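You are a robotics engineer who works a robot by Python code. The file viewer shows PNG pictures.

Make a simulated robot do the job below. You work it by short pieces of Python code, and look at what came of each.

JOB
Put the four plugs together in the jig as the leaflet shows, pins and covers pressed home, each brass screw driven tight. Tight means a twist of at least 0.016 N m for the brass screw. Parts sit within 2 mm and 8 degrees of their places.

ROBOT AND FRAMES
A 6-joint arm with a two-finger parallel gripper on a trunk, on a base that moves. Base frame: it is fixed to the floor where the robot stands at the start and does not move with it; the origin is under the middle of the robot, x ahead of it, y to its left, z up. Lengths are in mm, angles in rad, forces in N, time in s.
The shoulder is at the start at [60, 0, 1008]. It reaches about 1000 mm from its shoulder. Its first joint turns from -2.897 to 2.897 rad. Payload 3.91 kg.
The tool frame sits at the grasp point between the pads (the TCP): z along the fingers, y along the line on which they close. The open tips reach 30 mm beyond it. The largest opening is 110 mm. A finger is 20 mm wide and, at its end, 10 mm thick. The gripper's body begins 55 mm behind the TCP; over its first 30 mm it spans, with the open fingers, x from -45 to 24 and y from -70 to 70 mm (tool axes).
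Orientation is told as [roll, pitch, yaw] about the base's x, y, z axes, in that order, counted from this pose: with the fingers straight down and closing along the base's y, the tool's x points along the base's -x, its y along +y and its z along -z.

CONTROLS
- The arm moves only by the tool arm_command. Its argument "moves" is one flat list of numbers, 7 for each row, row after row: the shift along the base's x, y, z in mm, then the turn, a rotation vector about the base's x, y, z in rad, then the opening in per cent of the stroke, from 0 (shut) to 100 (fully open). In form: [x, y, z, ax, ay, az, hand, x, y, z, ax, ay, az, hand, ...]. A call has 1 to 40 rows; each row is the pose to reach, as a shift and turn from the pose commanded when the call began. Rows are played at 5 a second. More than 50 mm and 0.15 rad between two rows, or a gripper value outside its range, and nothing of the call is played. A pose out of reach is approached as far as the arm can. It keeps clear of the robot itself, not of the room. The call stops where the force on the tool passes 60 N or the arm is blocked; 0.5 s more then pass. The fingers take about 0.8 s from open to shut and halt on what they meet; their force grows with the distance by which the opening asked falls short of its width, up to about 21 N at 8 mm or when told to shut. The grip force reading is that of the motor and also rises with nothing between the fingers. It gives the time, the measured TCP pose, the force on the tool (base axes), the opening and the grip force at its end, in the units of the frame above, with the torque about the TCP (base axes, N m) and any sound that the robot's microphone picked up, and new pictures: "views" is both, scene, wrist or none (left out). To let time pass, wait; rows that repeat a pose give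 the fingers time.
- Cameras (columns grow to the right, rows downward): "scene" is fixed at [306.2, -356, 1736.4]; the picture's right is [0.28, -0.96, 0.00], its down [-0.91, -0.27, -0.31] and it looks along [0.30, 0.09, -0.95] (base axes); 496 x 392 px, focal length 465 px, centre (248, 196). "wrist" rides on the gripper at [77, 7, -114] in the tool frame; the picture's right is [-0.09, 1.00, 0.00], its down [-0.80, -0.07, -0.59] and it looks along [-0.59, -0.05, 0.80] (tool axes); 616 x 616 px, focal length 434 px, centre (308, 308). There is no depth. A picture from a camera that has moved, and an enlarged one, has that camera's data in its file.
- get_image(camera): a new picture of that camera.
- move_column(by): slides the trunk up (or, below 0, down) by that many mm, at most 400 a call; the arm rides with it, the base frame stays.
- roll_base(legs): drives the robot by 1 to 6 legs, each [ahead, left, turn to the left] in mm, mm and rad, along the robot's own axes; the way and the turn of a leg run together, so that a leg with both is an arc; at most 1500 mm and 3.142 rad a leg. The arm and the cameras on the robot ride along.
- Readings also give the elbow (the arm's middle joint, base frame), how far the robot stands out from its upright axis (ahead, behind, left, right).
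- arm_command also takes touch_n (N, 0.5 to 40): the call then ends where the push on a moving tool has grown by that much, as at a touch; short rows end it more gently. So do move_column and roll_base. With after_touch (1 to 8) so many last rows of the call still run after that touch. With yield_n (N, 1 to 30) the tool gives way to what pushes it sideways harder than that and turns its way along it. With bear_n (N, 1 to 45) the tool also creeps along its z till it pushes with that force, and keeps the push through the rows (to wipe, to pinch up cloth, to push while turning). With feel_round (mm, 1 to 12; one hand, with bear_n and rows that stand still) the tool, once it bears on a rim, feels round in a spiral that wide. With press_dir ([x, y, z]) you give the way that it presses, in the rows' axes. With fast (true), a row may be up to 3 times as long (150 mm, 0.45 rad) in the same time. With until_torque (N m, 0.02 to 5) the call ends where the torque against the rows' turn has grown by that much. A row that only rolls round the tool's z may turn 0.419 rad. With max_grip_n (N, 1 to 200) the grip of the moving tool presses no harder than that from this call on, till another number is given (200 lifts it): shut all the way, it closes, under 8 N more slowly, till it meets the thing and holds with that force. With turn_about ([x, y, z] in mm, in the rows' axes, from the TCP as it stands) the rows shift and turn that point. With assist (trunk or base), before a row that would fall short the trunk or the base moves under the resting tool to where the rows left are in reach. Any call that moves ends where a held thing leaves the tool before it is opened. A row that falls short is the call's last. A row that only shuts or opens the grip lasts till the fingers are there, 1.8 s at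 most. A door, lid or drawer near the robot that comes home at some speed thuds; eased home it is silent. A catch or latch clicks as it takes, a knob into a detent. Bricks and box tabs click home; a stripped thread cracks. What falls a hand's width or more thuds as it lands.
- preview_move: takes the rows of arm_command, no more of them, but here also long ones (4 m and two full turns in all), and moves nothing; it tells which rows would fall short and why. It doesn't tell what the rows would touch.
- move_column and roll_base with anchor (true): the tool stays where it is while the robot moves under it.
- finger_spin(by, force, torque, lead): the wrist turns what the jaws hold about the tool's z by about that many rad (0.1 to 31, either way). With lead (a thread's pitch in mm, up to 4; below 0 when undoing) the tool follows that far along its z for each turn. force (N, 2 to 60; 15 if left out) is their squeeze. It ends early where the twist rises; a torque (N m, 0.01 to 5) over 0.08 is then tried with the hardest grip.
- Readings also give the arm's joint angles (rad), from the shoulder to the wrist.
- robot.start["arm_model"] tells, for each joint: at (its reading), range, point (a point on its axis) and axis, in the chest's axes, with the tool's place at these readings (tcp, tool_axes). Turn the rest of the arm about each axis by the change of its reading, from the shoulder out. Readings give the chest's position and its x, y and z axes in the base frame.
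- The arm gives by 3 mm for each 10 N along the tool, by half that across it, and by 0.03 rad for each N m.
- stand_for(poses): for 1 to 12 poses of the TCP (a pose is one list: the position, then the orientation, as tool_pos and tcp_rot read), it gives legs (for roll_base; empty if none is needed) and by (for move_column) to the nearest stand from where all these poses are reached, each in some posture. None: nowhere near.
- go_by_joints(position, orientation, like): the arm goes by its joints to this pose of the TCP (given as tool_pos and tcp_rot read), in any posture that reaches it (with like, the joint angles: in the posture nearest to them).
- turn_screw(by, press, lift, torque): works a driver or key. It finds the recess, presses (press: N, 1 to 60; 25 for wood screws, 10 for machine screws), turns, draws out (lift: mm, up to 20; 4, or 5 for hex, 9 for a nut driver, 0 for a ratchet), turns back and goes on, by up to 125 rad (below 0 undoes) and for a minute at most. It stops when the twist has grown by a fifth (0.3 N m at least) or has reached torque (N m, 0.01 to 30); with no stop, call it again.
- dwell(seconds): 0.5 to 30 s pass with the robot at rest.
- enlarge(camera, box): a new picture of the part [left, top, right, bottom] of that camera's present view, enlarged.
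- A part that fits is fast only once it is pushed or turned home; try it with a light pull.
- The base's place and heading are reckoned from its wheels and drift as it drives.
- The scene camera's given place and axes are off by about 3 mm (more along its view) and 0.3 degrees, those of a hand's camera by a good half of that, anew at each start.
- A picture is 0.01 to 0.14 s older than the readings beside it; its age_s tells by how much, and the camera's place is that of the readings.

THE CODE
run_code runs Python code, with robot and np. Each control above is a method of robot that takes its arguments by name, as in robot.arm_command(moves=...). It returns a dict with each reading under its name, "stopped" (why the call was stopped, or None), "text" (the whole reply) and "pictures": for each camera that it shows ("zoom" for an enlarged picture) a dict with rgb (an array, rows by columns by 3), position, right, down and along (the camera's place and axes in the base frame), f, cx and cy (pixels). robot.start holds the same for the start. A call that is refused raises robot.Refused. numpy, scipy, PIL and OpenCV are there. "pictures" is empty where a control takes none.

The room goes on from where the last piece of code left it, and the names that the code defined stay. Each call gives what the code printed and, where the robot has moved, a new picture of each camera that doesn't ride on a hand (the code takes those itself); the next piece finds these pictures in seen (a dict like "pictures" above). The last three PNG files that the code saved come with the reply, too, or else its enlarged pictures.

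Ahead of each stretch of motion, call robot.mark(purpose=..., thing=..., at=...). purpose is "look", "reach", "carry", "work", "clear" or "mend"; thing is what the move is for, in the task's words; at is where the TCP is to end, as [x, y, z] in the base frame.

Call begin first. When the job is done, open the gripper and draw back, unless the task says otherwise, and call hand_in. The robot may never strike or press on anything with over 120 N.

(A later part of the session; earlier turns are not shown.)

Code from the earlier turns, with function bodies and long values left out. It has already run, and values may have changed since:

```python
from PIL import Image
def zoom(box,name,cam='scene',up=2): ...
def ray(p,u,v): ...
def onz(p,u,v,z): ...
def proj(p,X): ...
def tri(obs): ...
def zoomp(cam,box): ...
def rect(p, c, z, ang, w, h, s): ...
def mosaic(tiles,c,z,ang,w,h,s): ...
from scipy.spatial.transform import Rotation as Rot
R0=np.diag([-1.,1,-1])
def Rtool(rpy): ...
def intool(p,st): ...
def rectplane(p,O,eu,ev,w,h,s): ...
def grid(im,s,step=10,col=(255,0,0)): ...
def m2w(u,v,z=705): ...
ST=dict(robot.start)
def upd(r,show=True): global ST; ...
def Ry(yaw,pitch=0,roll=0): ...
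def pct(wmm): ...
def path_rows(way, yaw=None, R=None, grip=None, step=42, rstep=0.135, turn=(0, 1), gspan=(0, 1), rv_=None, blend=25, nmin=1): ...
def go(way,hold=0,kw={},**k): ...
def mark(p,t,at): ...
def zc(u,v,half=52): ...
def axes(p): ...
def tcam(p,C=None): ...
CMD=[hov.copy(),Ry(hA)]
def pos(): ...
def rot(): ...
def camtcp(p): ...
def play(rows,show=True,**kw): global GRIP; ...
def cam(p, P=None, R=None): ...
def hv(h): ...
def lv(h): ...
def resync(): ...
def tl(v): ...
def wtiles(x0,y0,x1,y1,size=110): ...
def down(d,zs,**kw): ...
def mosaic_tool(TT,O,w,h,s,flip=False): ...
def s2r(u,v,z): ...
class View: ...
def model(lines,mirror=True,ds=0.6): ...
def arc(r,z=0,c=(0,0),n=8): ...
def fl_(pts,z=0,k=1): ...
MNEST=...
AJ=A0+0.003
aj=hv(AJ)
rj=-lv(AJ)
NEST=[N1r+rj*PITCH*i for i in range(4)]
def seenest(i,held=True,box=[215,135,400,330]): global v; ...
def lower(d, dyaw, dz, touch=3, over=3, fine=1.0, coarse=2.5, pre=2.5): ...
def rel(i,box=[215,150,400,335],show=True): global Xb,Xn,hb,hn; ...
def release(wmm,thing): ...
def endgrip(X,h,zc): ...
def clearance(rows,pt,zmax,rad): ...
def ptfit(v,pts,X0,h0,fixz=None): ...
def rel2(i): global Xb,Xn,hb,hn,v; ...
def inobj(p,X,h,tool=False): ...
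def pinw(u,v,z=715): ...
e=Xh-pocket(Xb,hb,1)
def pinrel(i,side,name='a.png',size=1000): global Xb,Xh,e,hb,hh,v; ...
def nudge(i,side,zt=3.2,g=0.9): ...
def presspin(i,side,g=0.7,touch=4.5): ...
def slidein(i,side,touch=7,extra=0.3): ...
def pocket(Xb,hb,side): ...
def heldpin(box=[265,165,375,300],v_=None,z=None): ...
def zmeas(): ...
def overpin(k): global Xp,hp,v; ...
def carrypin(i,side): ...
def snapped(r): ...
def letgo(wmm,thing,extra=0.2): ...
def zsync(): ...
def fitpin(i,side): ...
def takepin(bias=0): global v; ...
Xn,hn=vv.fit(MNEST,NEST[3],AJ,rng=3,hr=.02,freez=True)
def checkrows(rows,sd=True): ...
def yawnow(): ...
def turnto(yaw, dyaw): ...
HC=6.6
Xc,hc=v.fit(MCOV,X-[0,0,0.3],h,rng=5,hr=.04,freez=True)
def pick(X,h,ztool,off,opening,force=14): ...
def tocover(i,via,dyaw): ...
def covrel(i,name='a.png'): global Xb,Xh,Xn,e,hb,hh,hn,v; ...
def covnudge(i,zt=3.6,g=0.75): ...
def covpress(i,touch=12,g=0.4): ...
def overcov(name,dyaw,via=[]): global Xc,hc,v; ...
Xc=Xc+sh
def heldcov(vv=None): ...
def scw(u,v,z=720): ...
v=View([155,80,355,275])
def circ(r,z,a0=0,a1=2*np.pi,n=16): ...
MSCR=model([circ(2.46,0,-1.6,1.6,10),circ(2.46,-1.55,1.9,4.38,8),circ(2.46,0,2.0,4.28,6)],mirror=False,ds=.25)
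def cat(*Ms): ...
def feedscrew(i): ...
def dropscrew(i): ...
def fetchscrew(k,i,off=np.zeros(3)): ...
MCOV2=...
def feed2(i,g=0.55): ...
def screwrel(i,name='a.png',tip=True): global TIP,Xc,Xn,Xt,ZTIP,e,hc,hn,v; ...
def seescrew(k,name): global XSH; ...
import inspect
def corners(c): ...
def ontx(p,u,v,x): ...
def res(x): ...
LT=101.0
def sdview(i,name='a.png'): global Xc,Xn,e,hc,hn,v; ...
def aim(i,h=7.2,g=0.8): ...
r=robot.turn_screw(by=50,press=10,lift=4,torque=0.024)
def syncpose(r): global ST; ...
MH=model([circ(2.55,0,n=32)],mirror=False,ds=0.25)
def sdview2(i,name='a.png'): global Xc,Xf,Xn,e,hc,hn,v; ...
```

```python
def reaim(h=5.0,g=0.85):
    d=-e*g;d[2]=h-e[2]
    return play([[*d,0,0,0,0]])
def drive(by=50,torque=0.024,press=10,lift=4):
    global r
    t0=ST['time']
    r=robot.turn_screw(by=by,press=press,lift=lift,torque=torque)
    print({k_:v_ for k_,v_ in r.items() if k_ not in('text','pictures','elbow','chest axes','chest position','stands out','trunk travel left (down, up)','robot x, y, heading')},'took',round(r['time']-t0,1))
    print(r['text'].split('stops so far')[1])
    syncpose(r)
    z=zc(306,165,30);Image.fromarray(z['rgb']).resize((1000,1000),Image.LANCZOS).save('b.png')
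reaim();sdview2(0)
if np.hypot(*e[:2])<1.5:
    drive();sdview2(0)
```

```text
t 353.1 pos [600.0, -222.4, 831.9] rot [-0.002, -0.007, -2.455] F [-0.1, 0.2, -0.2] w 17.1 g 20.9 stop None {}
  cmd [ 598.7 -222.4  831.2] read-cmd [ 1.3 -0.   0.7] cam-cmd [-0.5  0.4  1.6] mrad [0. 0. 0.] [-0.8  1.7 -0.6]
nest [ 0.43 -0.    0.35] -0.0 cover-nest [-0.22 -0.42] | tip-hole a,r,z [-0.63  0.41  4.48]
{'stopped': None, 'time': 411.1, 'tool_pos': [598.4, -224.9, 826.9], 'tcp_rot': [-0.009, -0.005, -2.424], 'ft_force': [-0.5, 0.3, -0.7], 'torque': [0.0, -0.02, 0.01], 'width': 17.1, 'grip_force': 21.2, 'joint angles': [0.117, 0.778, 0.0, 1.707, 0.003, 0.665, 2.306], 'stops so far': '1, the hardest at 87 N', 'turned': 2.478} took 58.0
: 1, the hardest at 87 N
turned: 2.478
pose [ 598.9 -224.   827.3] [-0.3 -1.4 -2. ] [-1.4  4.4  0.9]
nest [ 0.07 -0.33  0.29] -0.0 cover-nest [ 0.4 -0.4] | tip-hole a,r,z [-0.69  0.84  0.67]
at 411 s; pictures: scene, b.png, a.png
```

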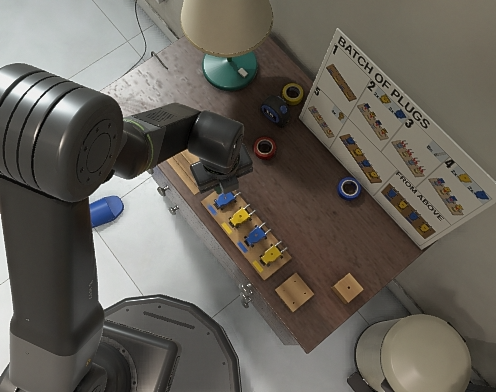

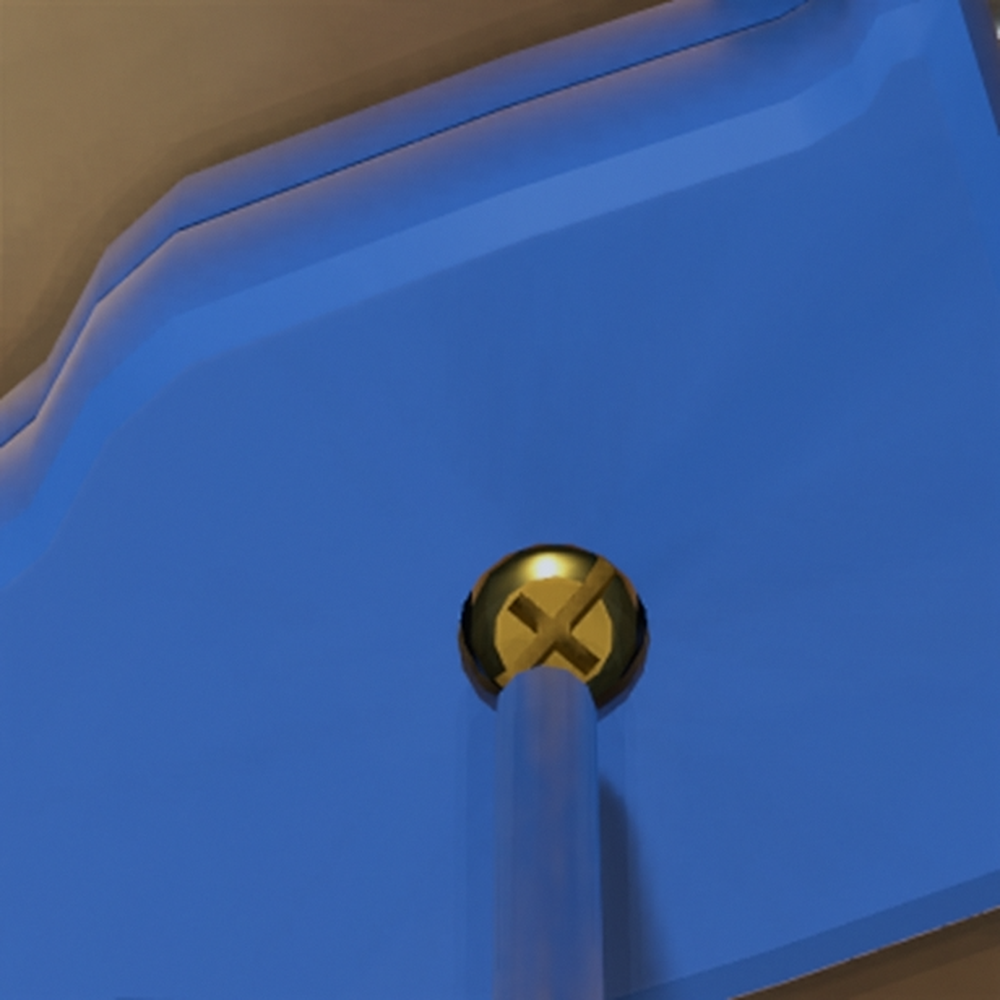

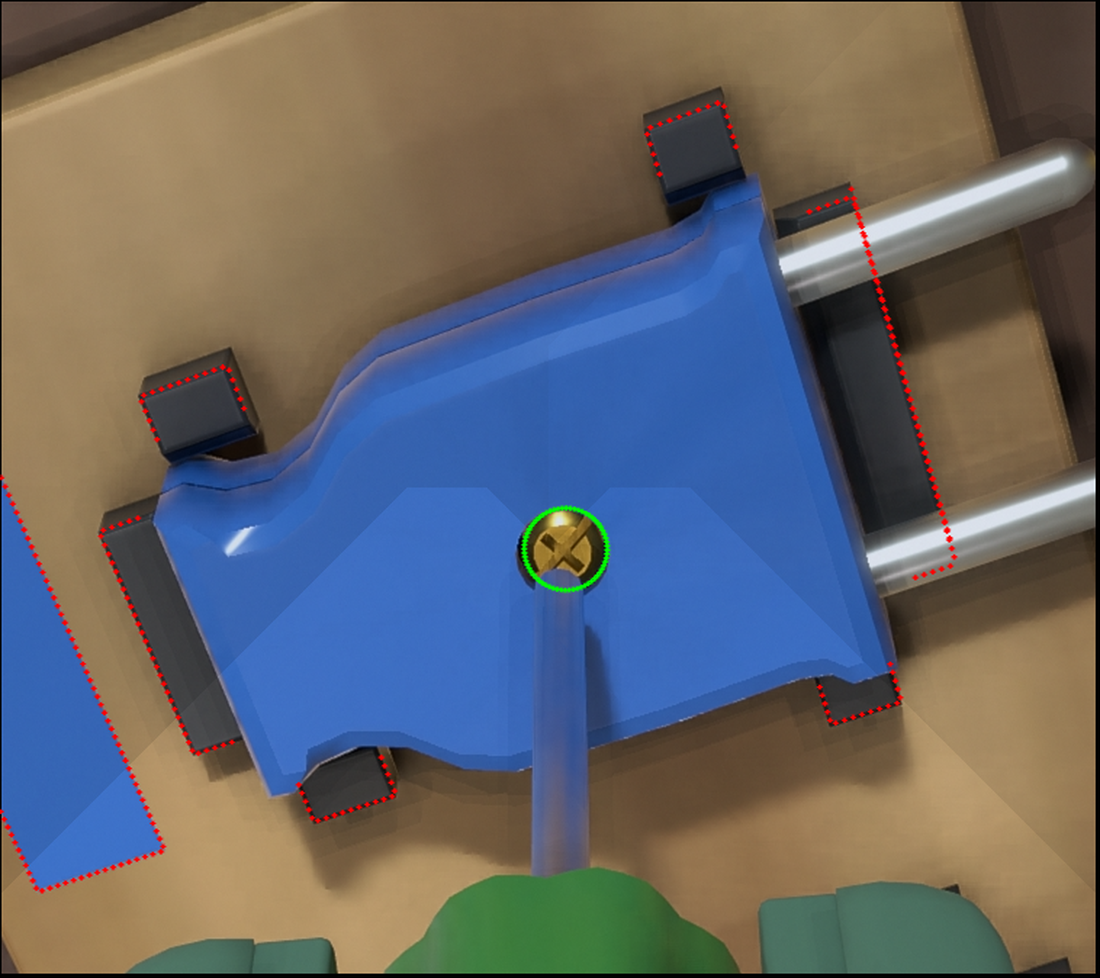

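```python
LT=100.2
drive();sdview2(0)
```

```text
{'stopped': 'the twist has grown', 'time': 430.4, 'tool_pos': [598.8, -223.4, 823.2], 'tcp_rot': [-0.001, 0.002, -1.74], 'ft_force': [0.4, -0.1, 1.7], 'torque': [0.04, -0.06, -0.01], 'width': 17.1, 'grip_force': 20.3, 'joint angles': [0.115, 0.785, 0.0, 1.717, 0.005, 0.639, 1.62], 'stops so far': '1, the hardest at 87 N', 'turned': 1.658} took 19.3
: 1, the hardest at 87 N
turned: 1.658
stopped: the twist has grown
pose [ 597.9 -223.1  823. ] [ 2.3 -0.2 -0.8] [-0.4  1.7  1.5]
nest [ 0.05 -0.61 -0.67] -0.007 cover-nest [ 0.71 -0.54] | tip-hole a,r,z [-1.59  0.16 -1.87]
at 430 s; pictures: scene, b.png, a.png
```

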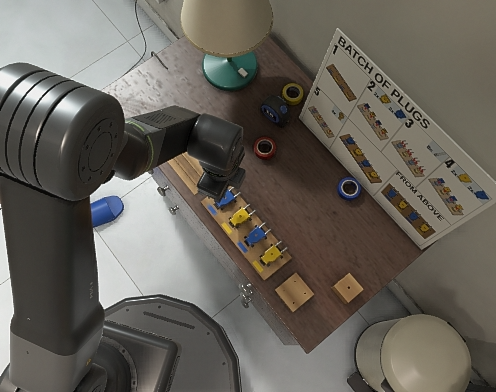

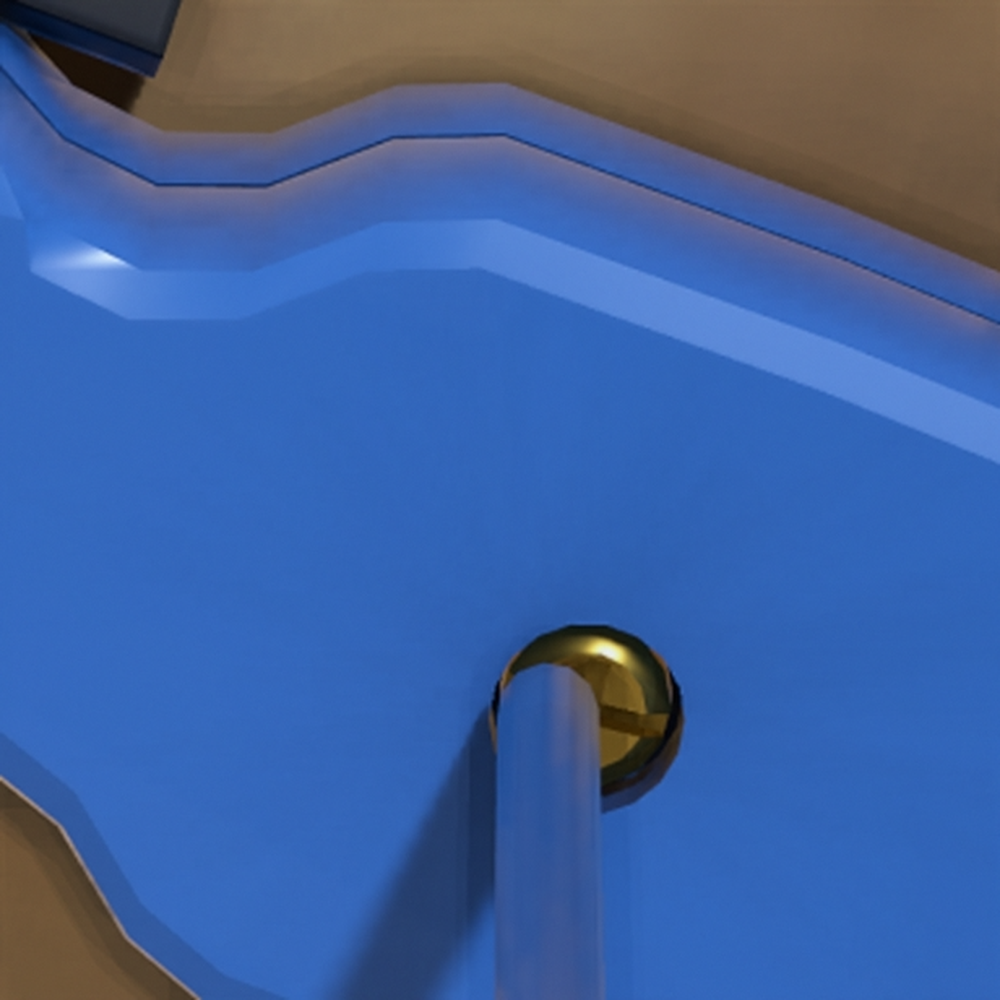

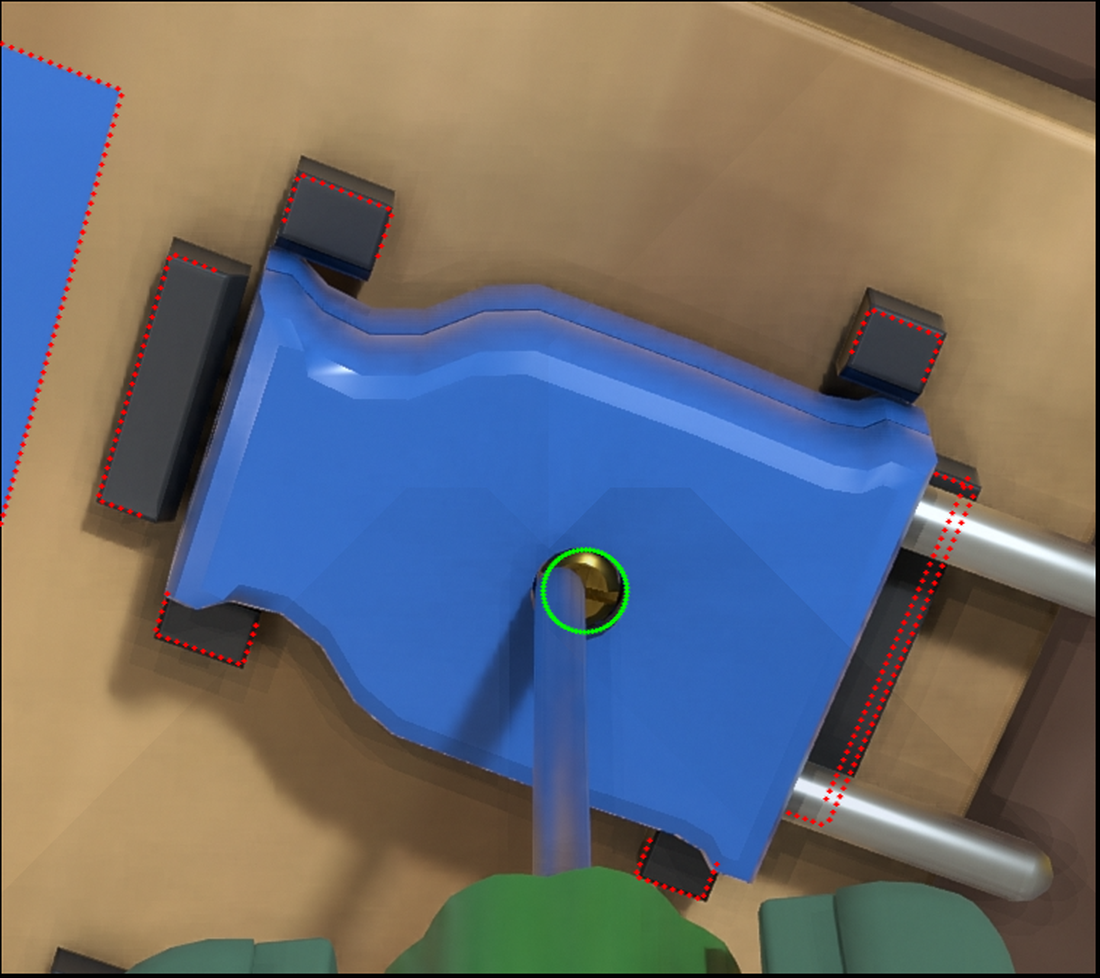

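```python
mark('clear','brass screw',pos()+[0,0,8])
d=-e*0.7
play([[0,0,3.5,0,0,0,0],[d[0],d[1],8,0,0,0,0]])
sdview2(0)
def headpic(name='b.png',half=17):
    global zh
    u=proj(cam(ST['pictures']['wrist']),Xc);zh=zc(u[0],u[1],half)
    Image.fromarray(zh['rgb']).resize((1000,1000),Image.LANCZOS).save(name);zh=cam(zh)
headpic()
```

```text
t 431.0 pos [598.0, -223.8, 830.6] rot [-0.001, 0.0, -1.74] F [0.1, -0.8, -0.6] w 17.1 g 21.4 stop None {}
  cmd [ 598.9 -223.7  831. ] read-cmd [-0.9 -0.1 -0.4] cam-cmd [-0.2 -0.3  0.5] mrad [-2.   0.3 -0. ] [0.3 1.5 0.7]
nest [0.57 0.07 0.73] -0.0 cover-nest [ 0.11 -0.38] | tip-hole a,r,z [0.08 0.74 4.73]
at 431 s; pictures: scene, a.png, b.png
```

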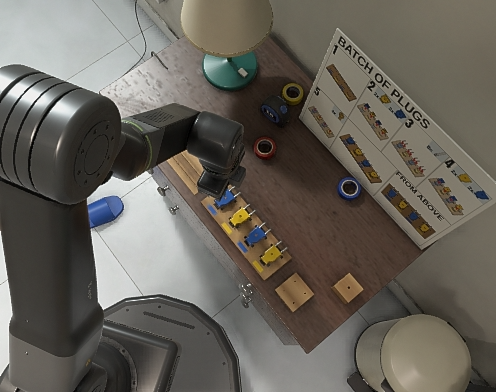

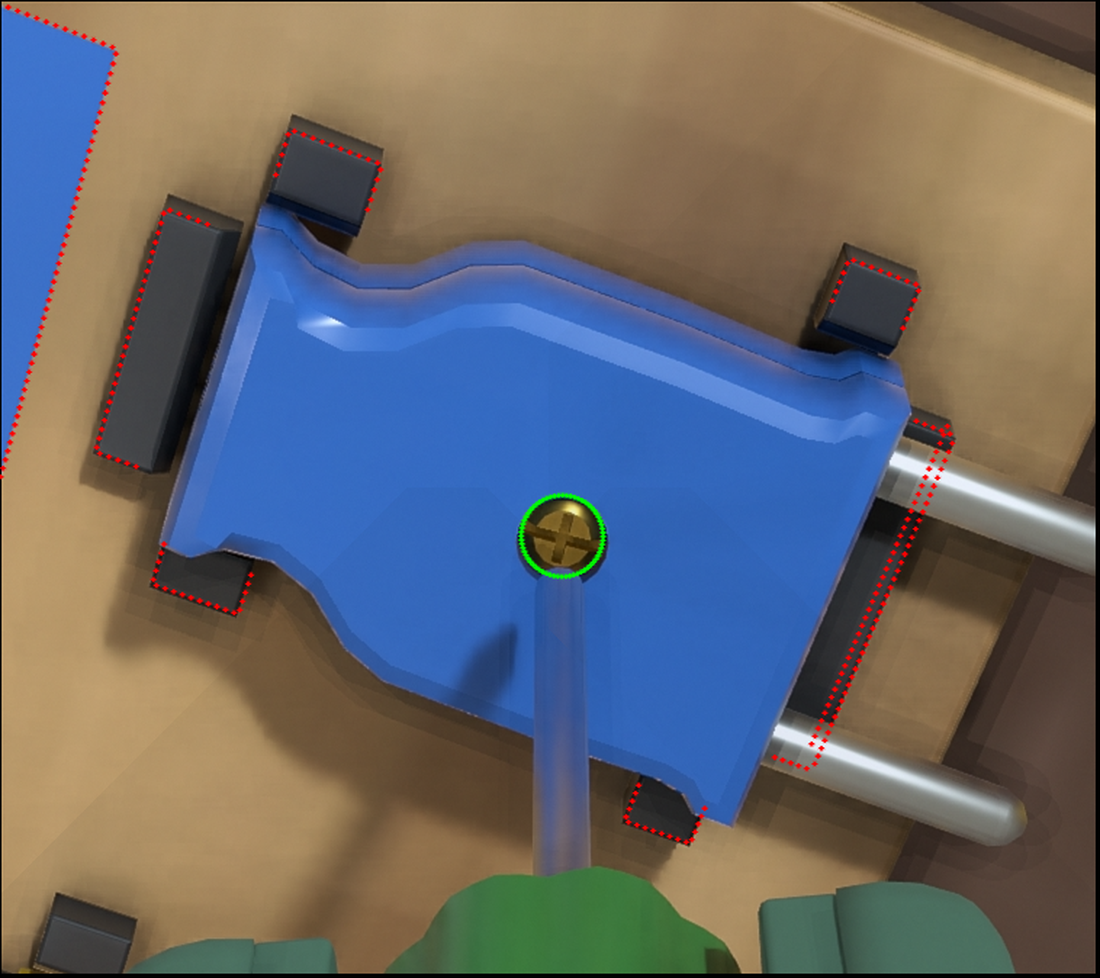

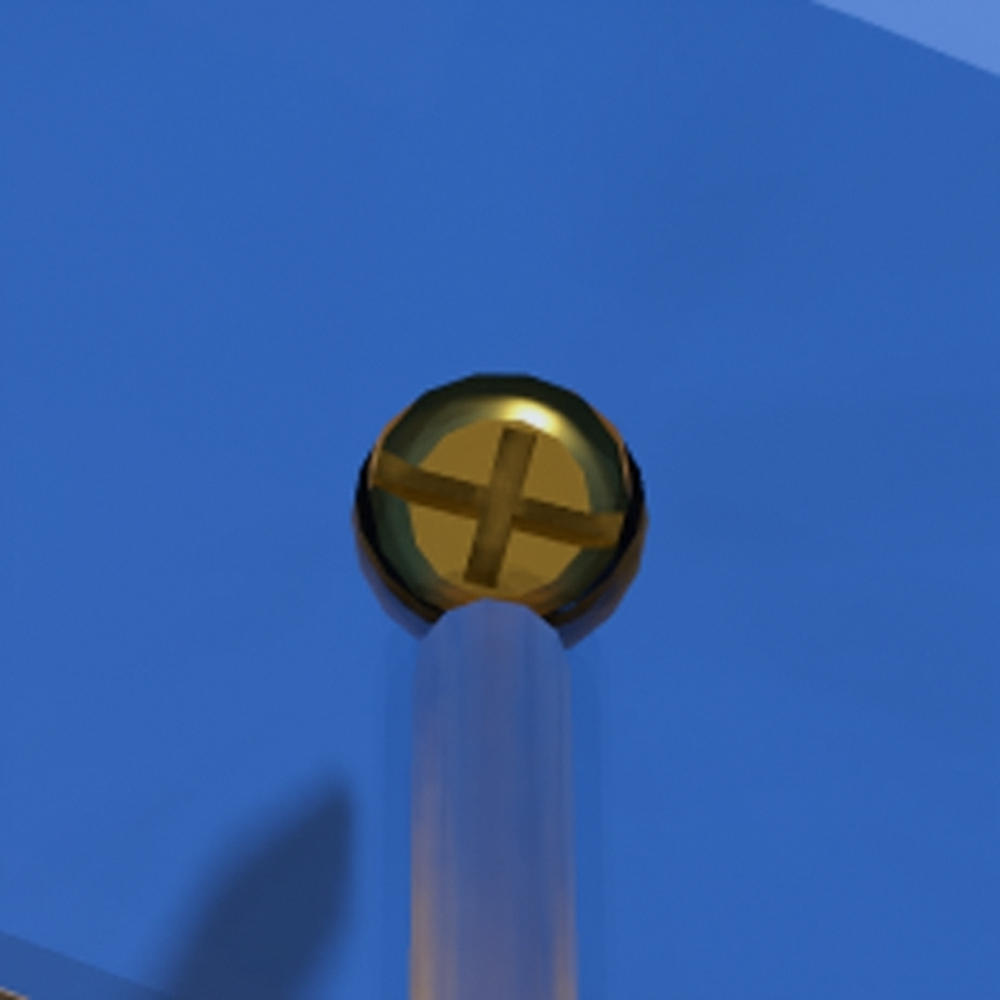

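```python
mark('work','brass screw',pos()-[0,0,7])
drive(by=6);sdview2(0);headpic()
```

```text
{'stopped': None, 'time': 477.2, 'tool_pos': [599.0, -225.5, 822.1], 'tcp_rot': [-0.001, 0.001, 0.555], 'ft_force': [0.5, 0.3, -0.7], 'torque': [0.02, 0.01, 0.03], 'width': 17.1, 'grip_force': 21.1, 'joint angles': [0.12, 0.787, 0.0, 1.714, -0.002, 0.639, -0.674], 'heard': 'pop', 'stops so far': '1, the hardest at 87 N', 'turned': 5.986} took 46.2
: 1, the hardest at 87 N
turned: 5.986
pose [ 599.8 -225.5  822.5] [-1.1  0.3 -2. ] [ 1.1 -3.3  0.3]
nest [ 0.42 -0.04 -0.59] -0.001 cover-nest [-0.24  0.13] | tip-hole a,r,z [ 2.64  1.3  -2.47]
at 477 s; pictures: scene, a.png, b.png
```

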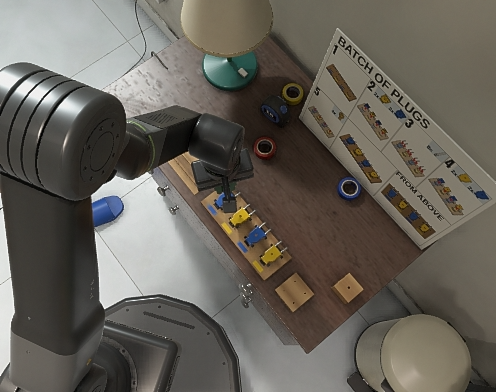

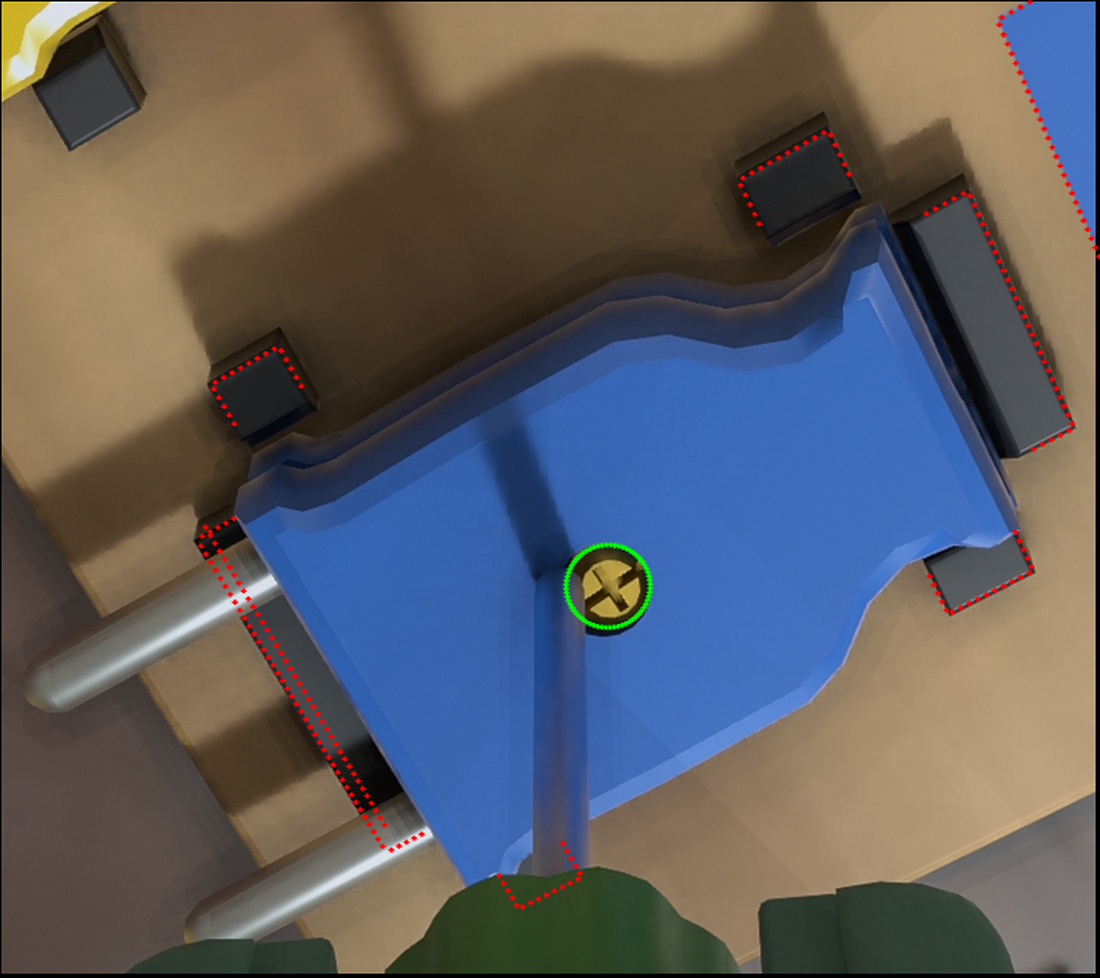

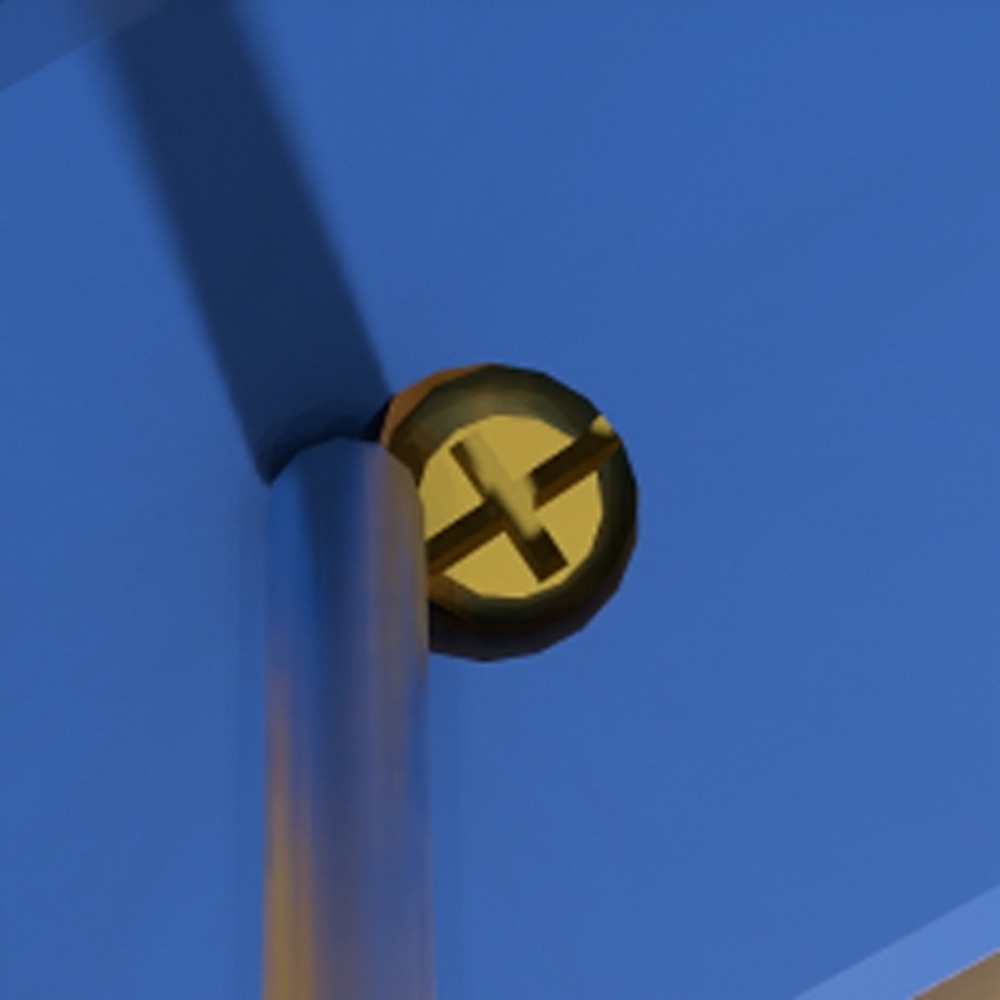

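```python
print(r['text'])
z=zc(285,152,22);Image.fromarray(z['rgb']).resize((1000,1000),Image.LANCZOS).save('a.png')
z=zc(340,145,28);Image.fromarray(z['rgb']).resize((1000,1000),Image.LANCZOS).save('b.png')
z=zc(305,165,62);Image.fromarray(z['rgb']).resize((1200,1200),Image.LANCZOS).save('c.png')
```

```text
time: 477.2
tool_pos: [599.0, -225.5, 822.1]
tcp_rot: [-0.001, 0.001, 0.555]
ft_force: [0.5, 0.3, -0.7]
torque: [0.02, 0.01, 0.03]
width: 17.1
grip_force: 21.1
joint angles: [0.12, 0.787, 0.0, 1.714, -0.002, 0.639, -0.674]
elbow: [434.8, -138.3, 1350.8]
trunk travel left (down, up): [-423.0, 117.0]
robot x, y, heading: [101.7, -108.7, -0.001]
stands out: [554.0, 280.0, 280.0, 280.0]
chest position: [105.2, -107.7, 1008.3]
chest axes: [[1.0, -0.0003, -0.0013], [0.0003, 1.0, 0.0003], [0.0013, -0.0003, 1.0]]
heard: pop
stops so far: 1, the hardest at 87 N
turned: 5.986
at 477 s; pictures: a.png, b.png, c.png
```

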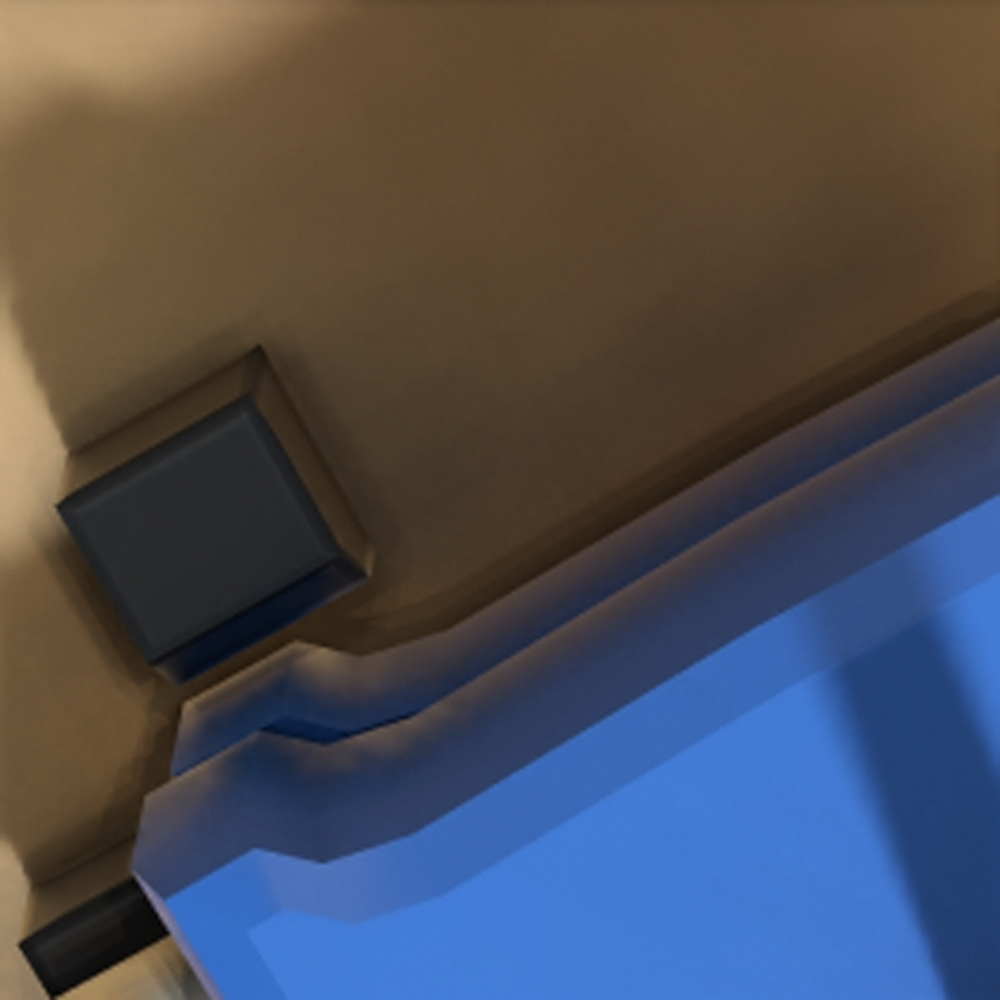

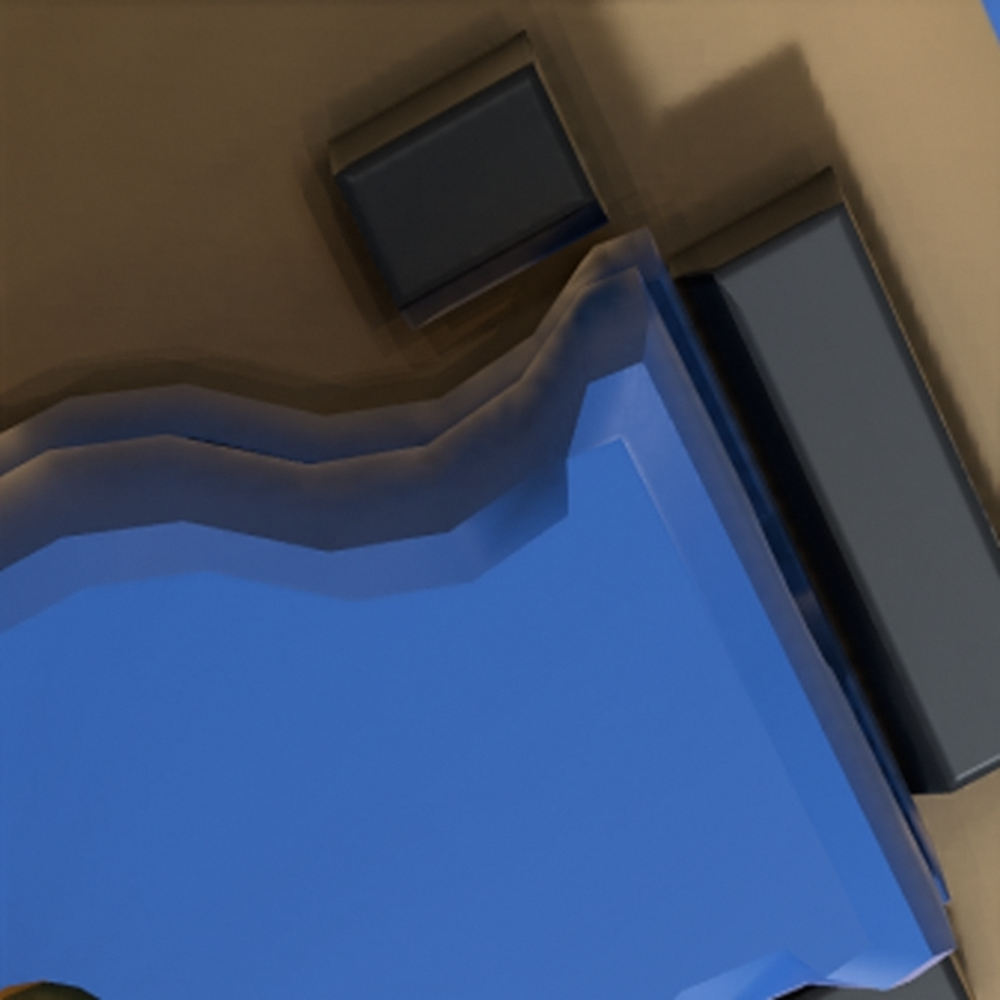

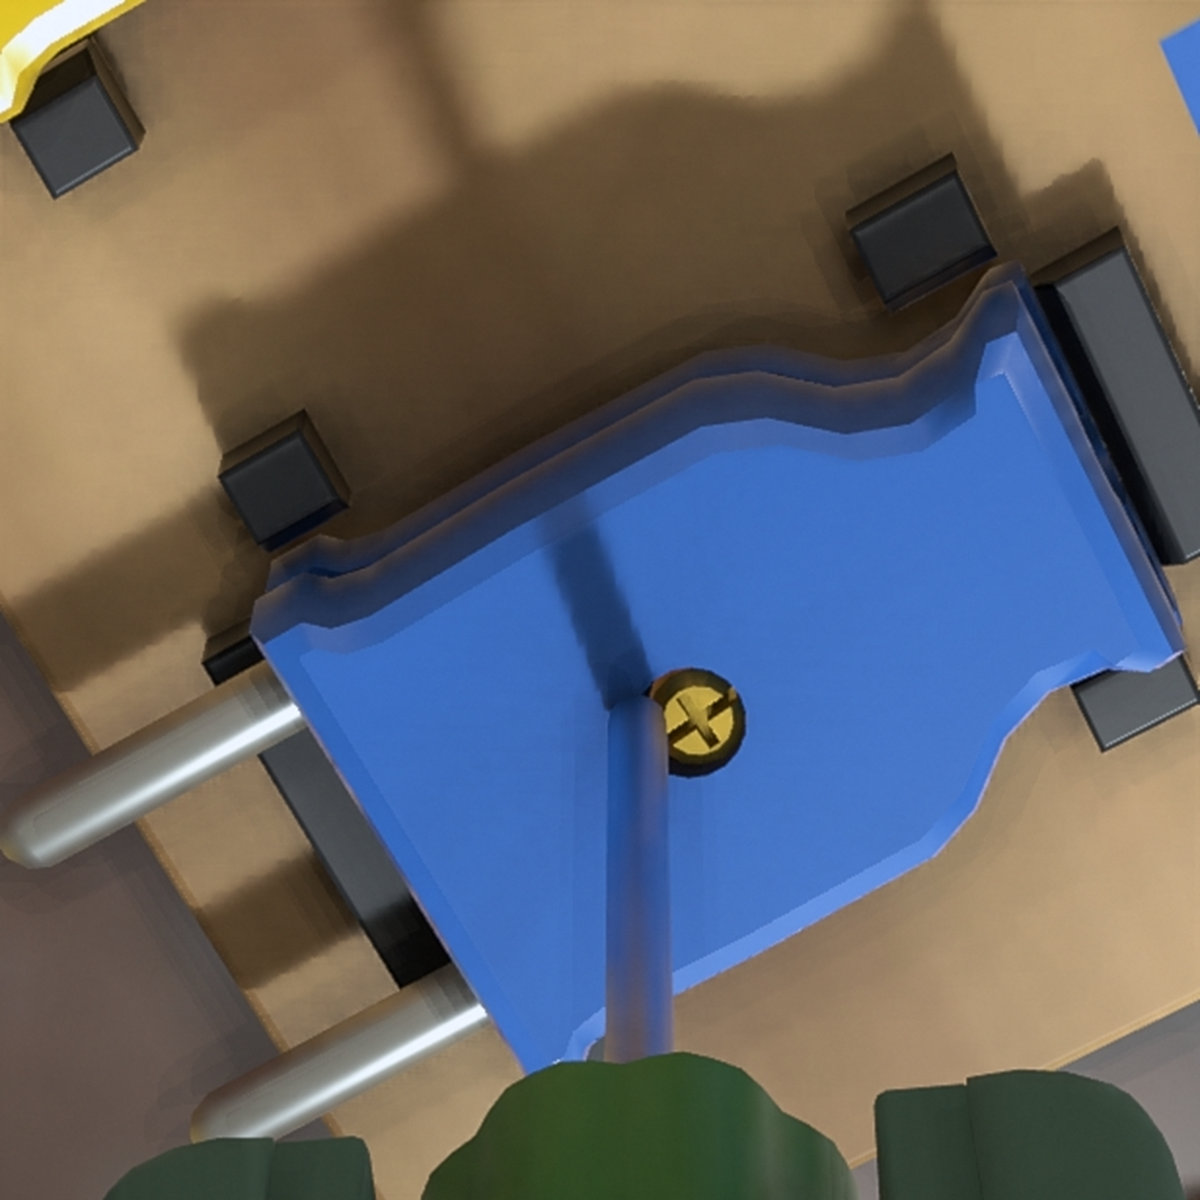

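```python
mark('mend','cover of the first plug',pos()+[0,0,9])
r=play([[0,0,z_,0,0,0,0] for z_ in (1.5,3,5,7,9)])
print(r['text'])
sdview2(0,'c.png');headpic()
z=zc(285,145,22);Image.fromarray(z['rgb']).resize((1000,1000),Image.LANCZOS).save('a.png')
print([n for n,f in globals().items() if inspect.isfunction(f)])
```

```text
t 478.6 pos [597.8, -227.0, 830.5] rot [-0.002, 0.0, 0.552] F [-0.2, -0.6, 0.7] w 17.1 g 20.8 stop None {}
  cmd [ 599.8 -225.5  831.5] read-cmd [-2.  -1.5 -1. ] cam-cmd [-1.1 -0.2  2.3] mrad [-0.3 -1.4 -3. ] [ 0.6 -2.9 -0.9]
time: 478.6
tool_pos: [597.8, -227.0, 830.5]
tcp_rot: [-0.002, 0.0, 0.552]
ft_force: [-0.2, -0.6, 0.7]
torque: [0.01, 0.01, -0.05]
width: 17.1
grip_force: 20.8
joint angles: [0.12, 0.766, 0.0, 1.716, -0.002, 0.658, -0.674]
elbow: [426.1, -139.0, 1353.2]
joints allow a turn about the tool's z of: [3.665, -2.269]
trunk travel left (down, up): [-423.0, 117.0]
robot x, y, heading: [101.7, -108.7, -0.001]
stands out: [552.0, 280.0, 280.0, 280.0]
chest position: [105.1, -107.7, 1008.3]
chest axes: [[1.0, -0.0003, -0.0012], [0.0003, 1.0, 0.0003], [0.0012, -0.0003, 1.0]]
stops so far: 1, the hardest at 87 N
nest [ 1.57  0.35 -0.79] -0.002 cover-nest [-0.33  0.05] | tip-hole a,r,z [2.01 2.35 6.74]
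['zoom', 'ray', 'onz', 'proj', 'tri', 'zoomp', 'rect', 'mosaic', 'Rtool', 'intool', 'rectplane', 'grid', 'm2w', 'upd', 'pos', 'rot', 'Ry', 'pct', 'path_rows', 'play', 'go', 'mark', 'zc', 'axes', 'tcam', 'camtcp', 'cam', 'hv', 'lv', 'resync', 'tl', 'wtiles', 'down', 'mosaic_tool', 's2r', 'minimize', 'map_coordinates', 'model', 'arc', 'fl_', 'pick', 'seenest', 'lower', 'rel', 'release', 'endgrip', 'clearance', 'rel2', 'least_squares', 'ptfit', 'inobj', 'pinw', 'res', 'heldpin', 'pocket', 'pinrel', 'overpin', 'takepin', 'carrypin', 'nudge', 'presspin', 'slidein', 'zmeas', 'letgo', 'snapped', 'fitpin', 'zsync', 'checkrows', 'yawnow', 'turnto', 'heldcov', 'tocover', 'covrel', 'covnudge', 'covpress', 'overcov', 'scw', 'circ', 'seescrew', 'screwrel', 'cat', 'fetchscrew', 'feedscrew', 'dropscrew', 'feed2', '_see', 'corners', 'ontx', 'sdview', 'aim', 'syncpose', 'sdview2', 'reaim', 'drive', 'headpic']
at 479 s; pictures: scene, c.png, b.png, a.png
```

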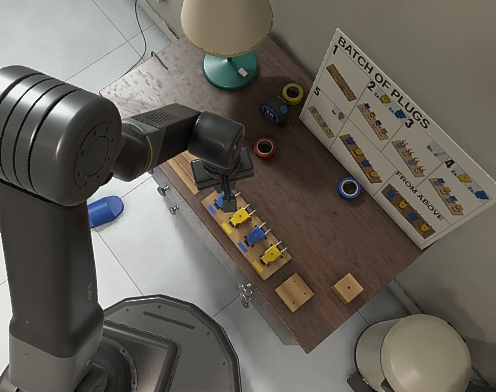

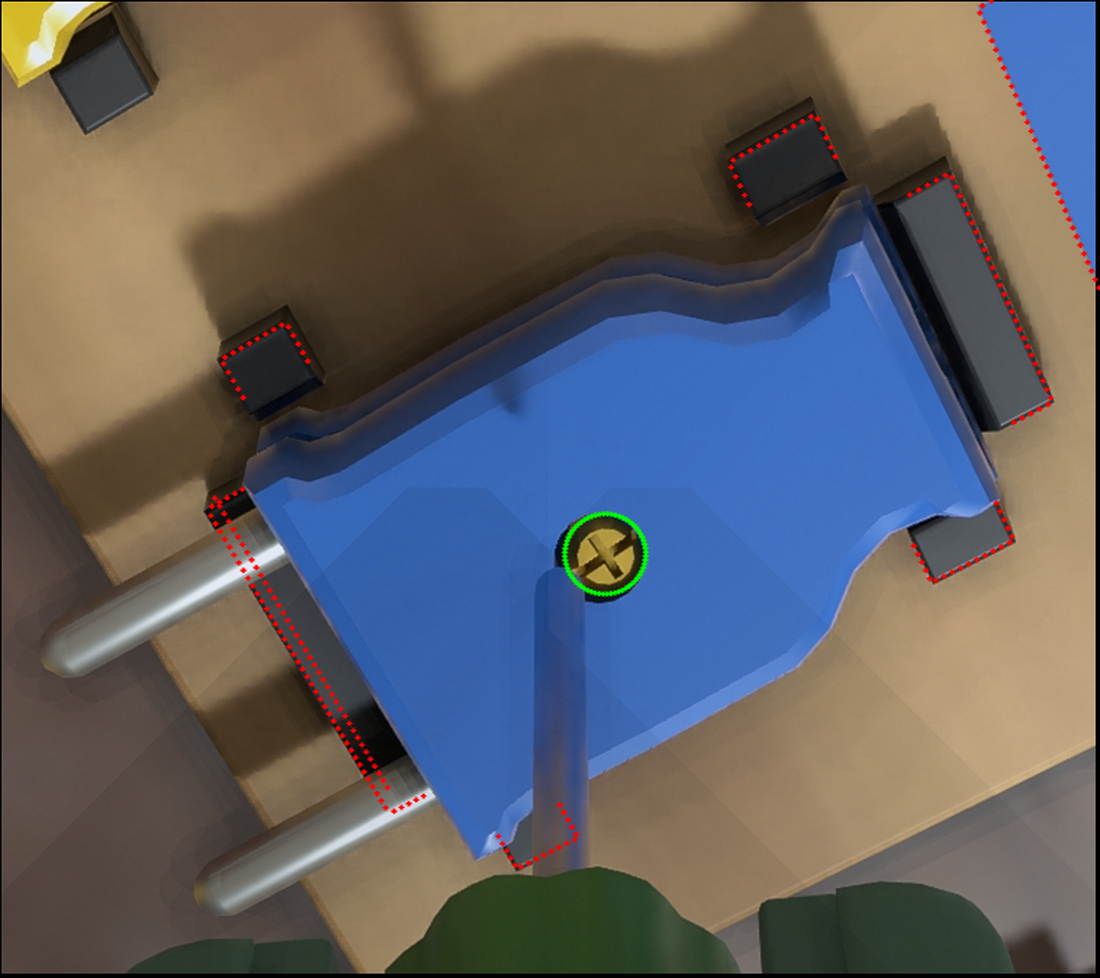

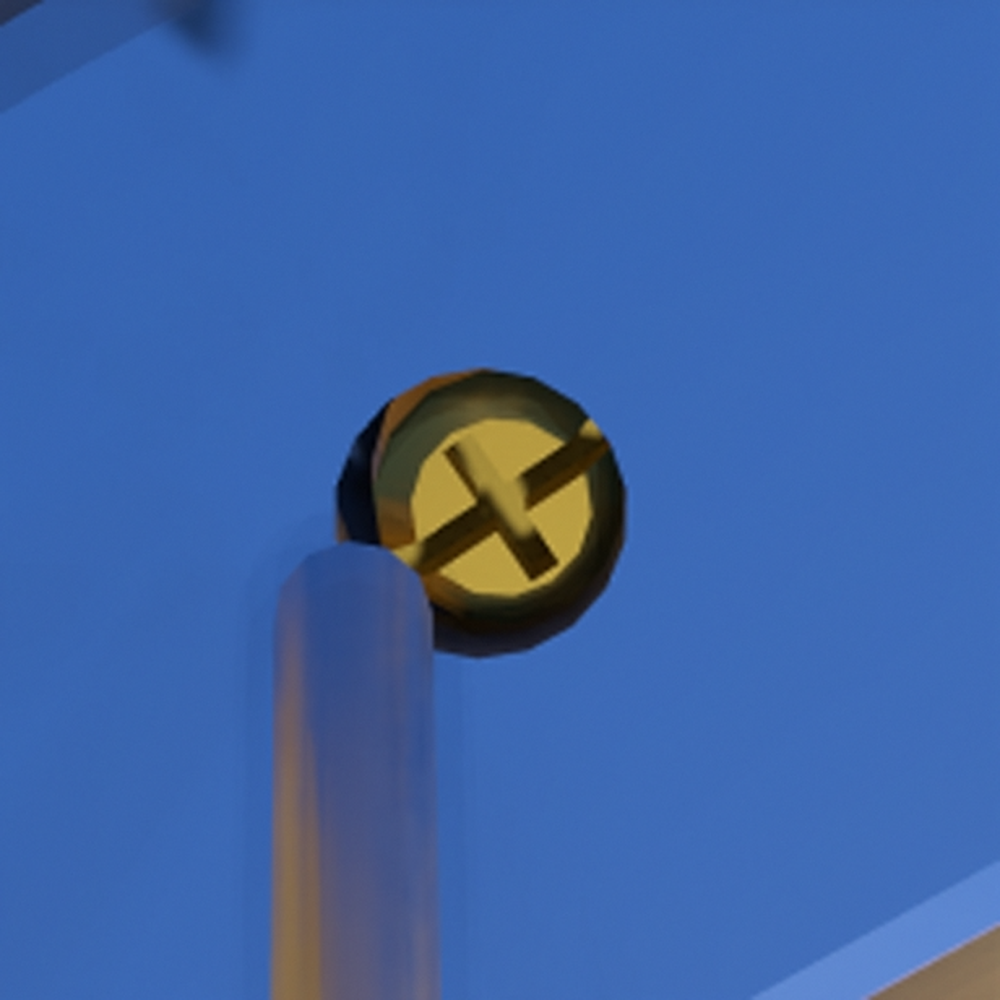

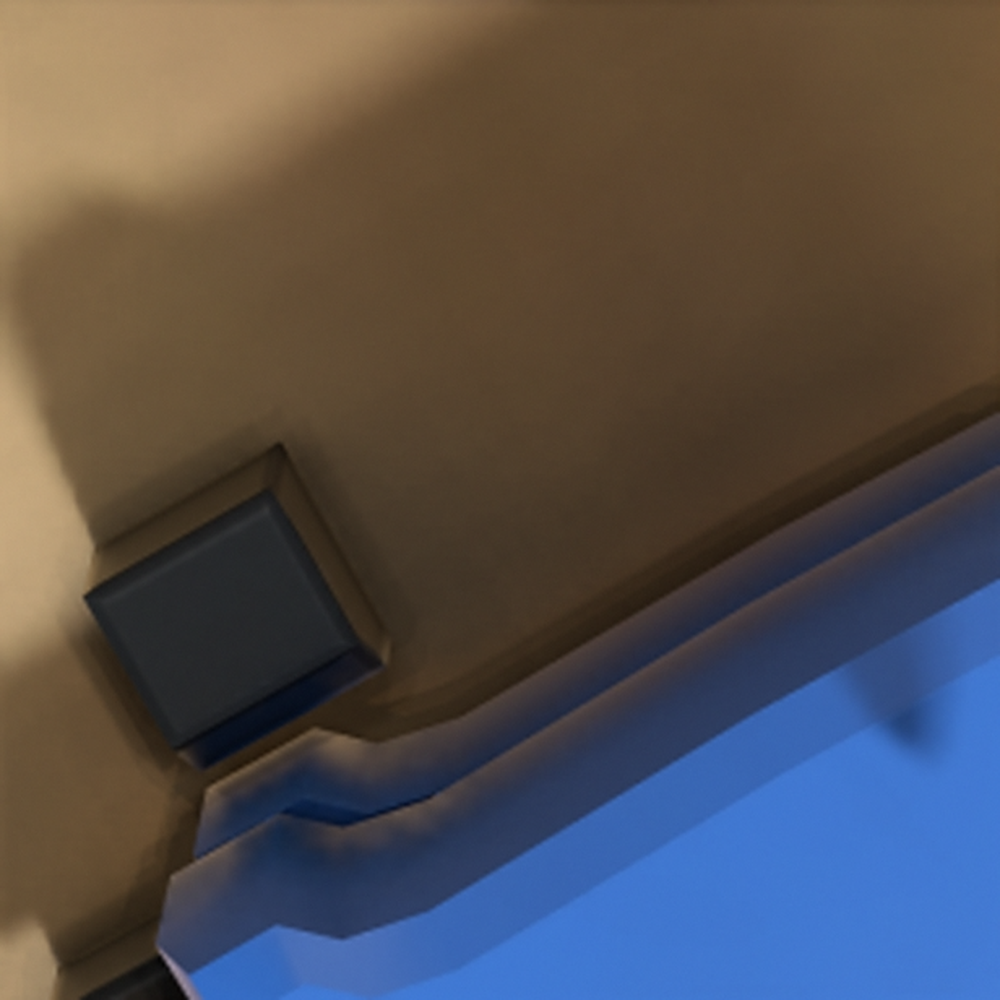

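```python
tgt=-aj*5.5
d=tgt-e;mark('mend','cover of the first plug',pos()+d)
rows=[[d[0]*.6,d[1]*.6,-1,0,0,0,0],[d[0],d[1],-3,0,0,0,0]]
for z_ in np.arange(4.2,e[2]+9,.9):
    b=-aj*np.clip((z_-e[2])*0.25,0,1.2)
    rows.append([d[0]+b[0],d[1]+b[1],-z_,0,0,0,0])
r=play(rows,touch_n=14)
print(r['text'])
if r['stopped']:
    resync();CMD[0][2]=zmeas()
sdview2(0,'c.png');headpic()
z=zc(285,152,22);Image.fromarray(z['rgb']).resize((1000,1000),Image.LANCZOS).save('a.png')
```

```text
t 482.1 pos [595.0, -220.3, 823.8] rot [-0.002, 0.002, 0.552] F [-0.3, -0.4, 2.6] w 17.1 g 21.3 stop stopped in row 15: the force on the tool changed by as much as was asked; the commanded pose now lies on the row's line, as far along as the tool got {'heard': 'snap'}
  cmd [ 594.  -218.6  816.5] read-cmd [ 1.  -1.7  7.3] cam-cmd [ 0.6 -1.1  8.2] mrad [-1.4  0.3 -3. ] [-0.4 -1.5  0.5]
time: 482.1
tool_pos: [595.0, -220.3, 823.8]
tcp_rot: [-0.002, 0.002, 0.552]
ft_force: [-0.3, -0.4, 2.6]
torque: [-0.06, 0.07, -0.03]
width: 17.1
grip_force: 21.3
joint angles: [0.106, 0.778, 0.0, 1.735, -0.003, 0.628, -0.658]
elbow: [429.8, -136.9, 1350.5]
joints allow a turn about the tool's z of: [3.665, -2.269]
trunk travel left (down, up): [-423.0, 117.0]
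robot x, y, heading: [101.7, -108.7, -0.001]
stands out: [547.0, 280.0, 280.0, 280.0]
chest position: [105.0, -107.7, 1008.2]
chest axes: [[1.0, -0.0002, -0.001], [0.0002, 1.0, 0.0003], [0.001, -0.0003, 1.0]]
heard: snap
stops so far: 1, the hardest at 87 N
stopped in row 15: the force on the tool changed by as much as was asked; the commanded pose now lies on the row's line, as far along as the tool got
nest [ 0.6  -1.03  0.47] -0.0 cover-nest [-0.52 -0.05] | tip-hole a,r,z [-5.06 -0.9  -2.26]
at 482 s; pictures: scene, c.png, b.png, a.png
```

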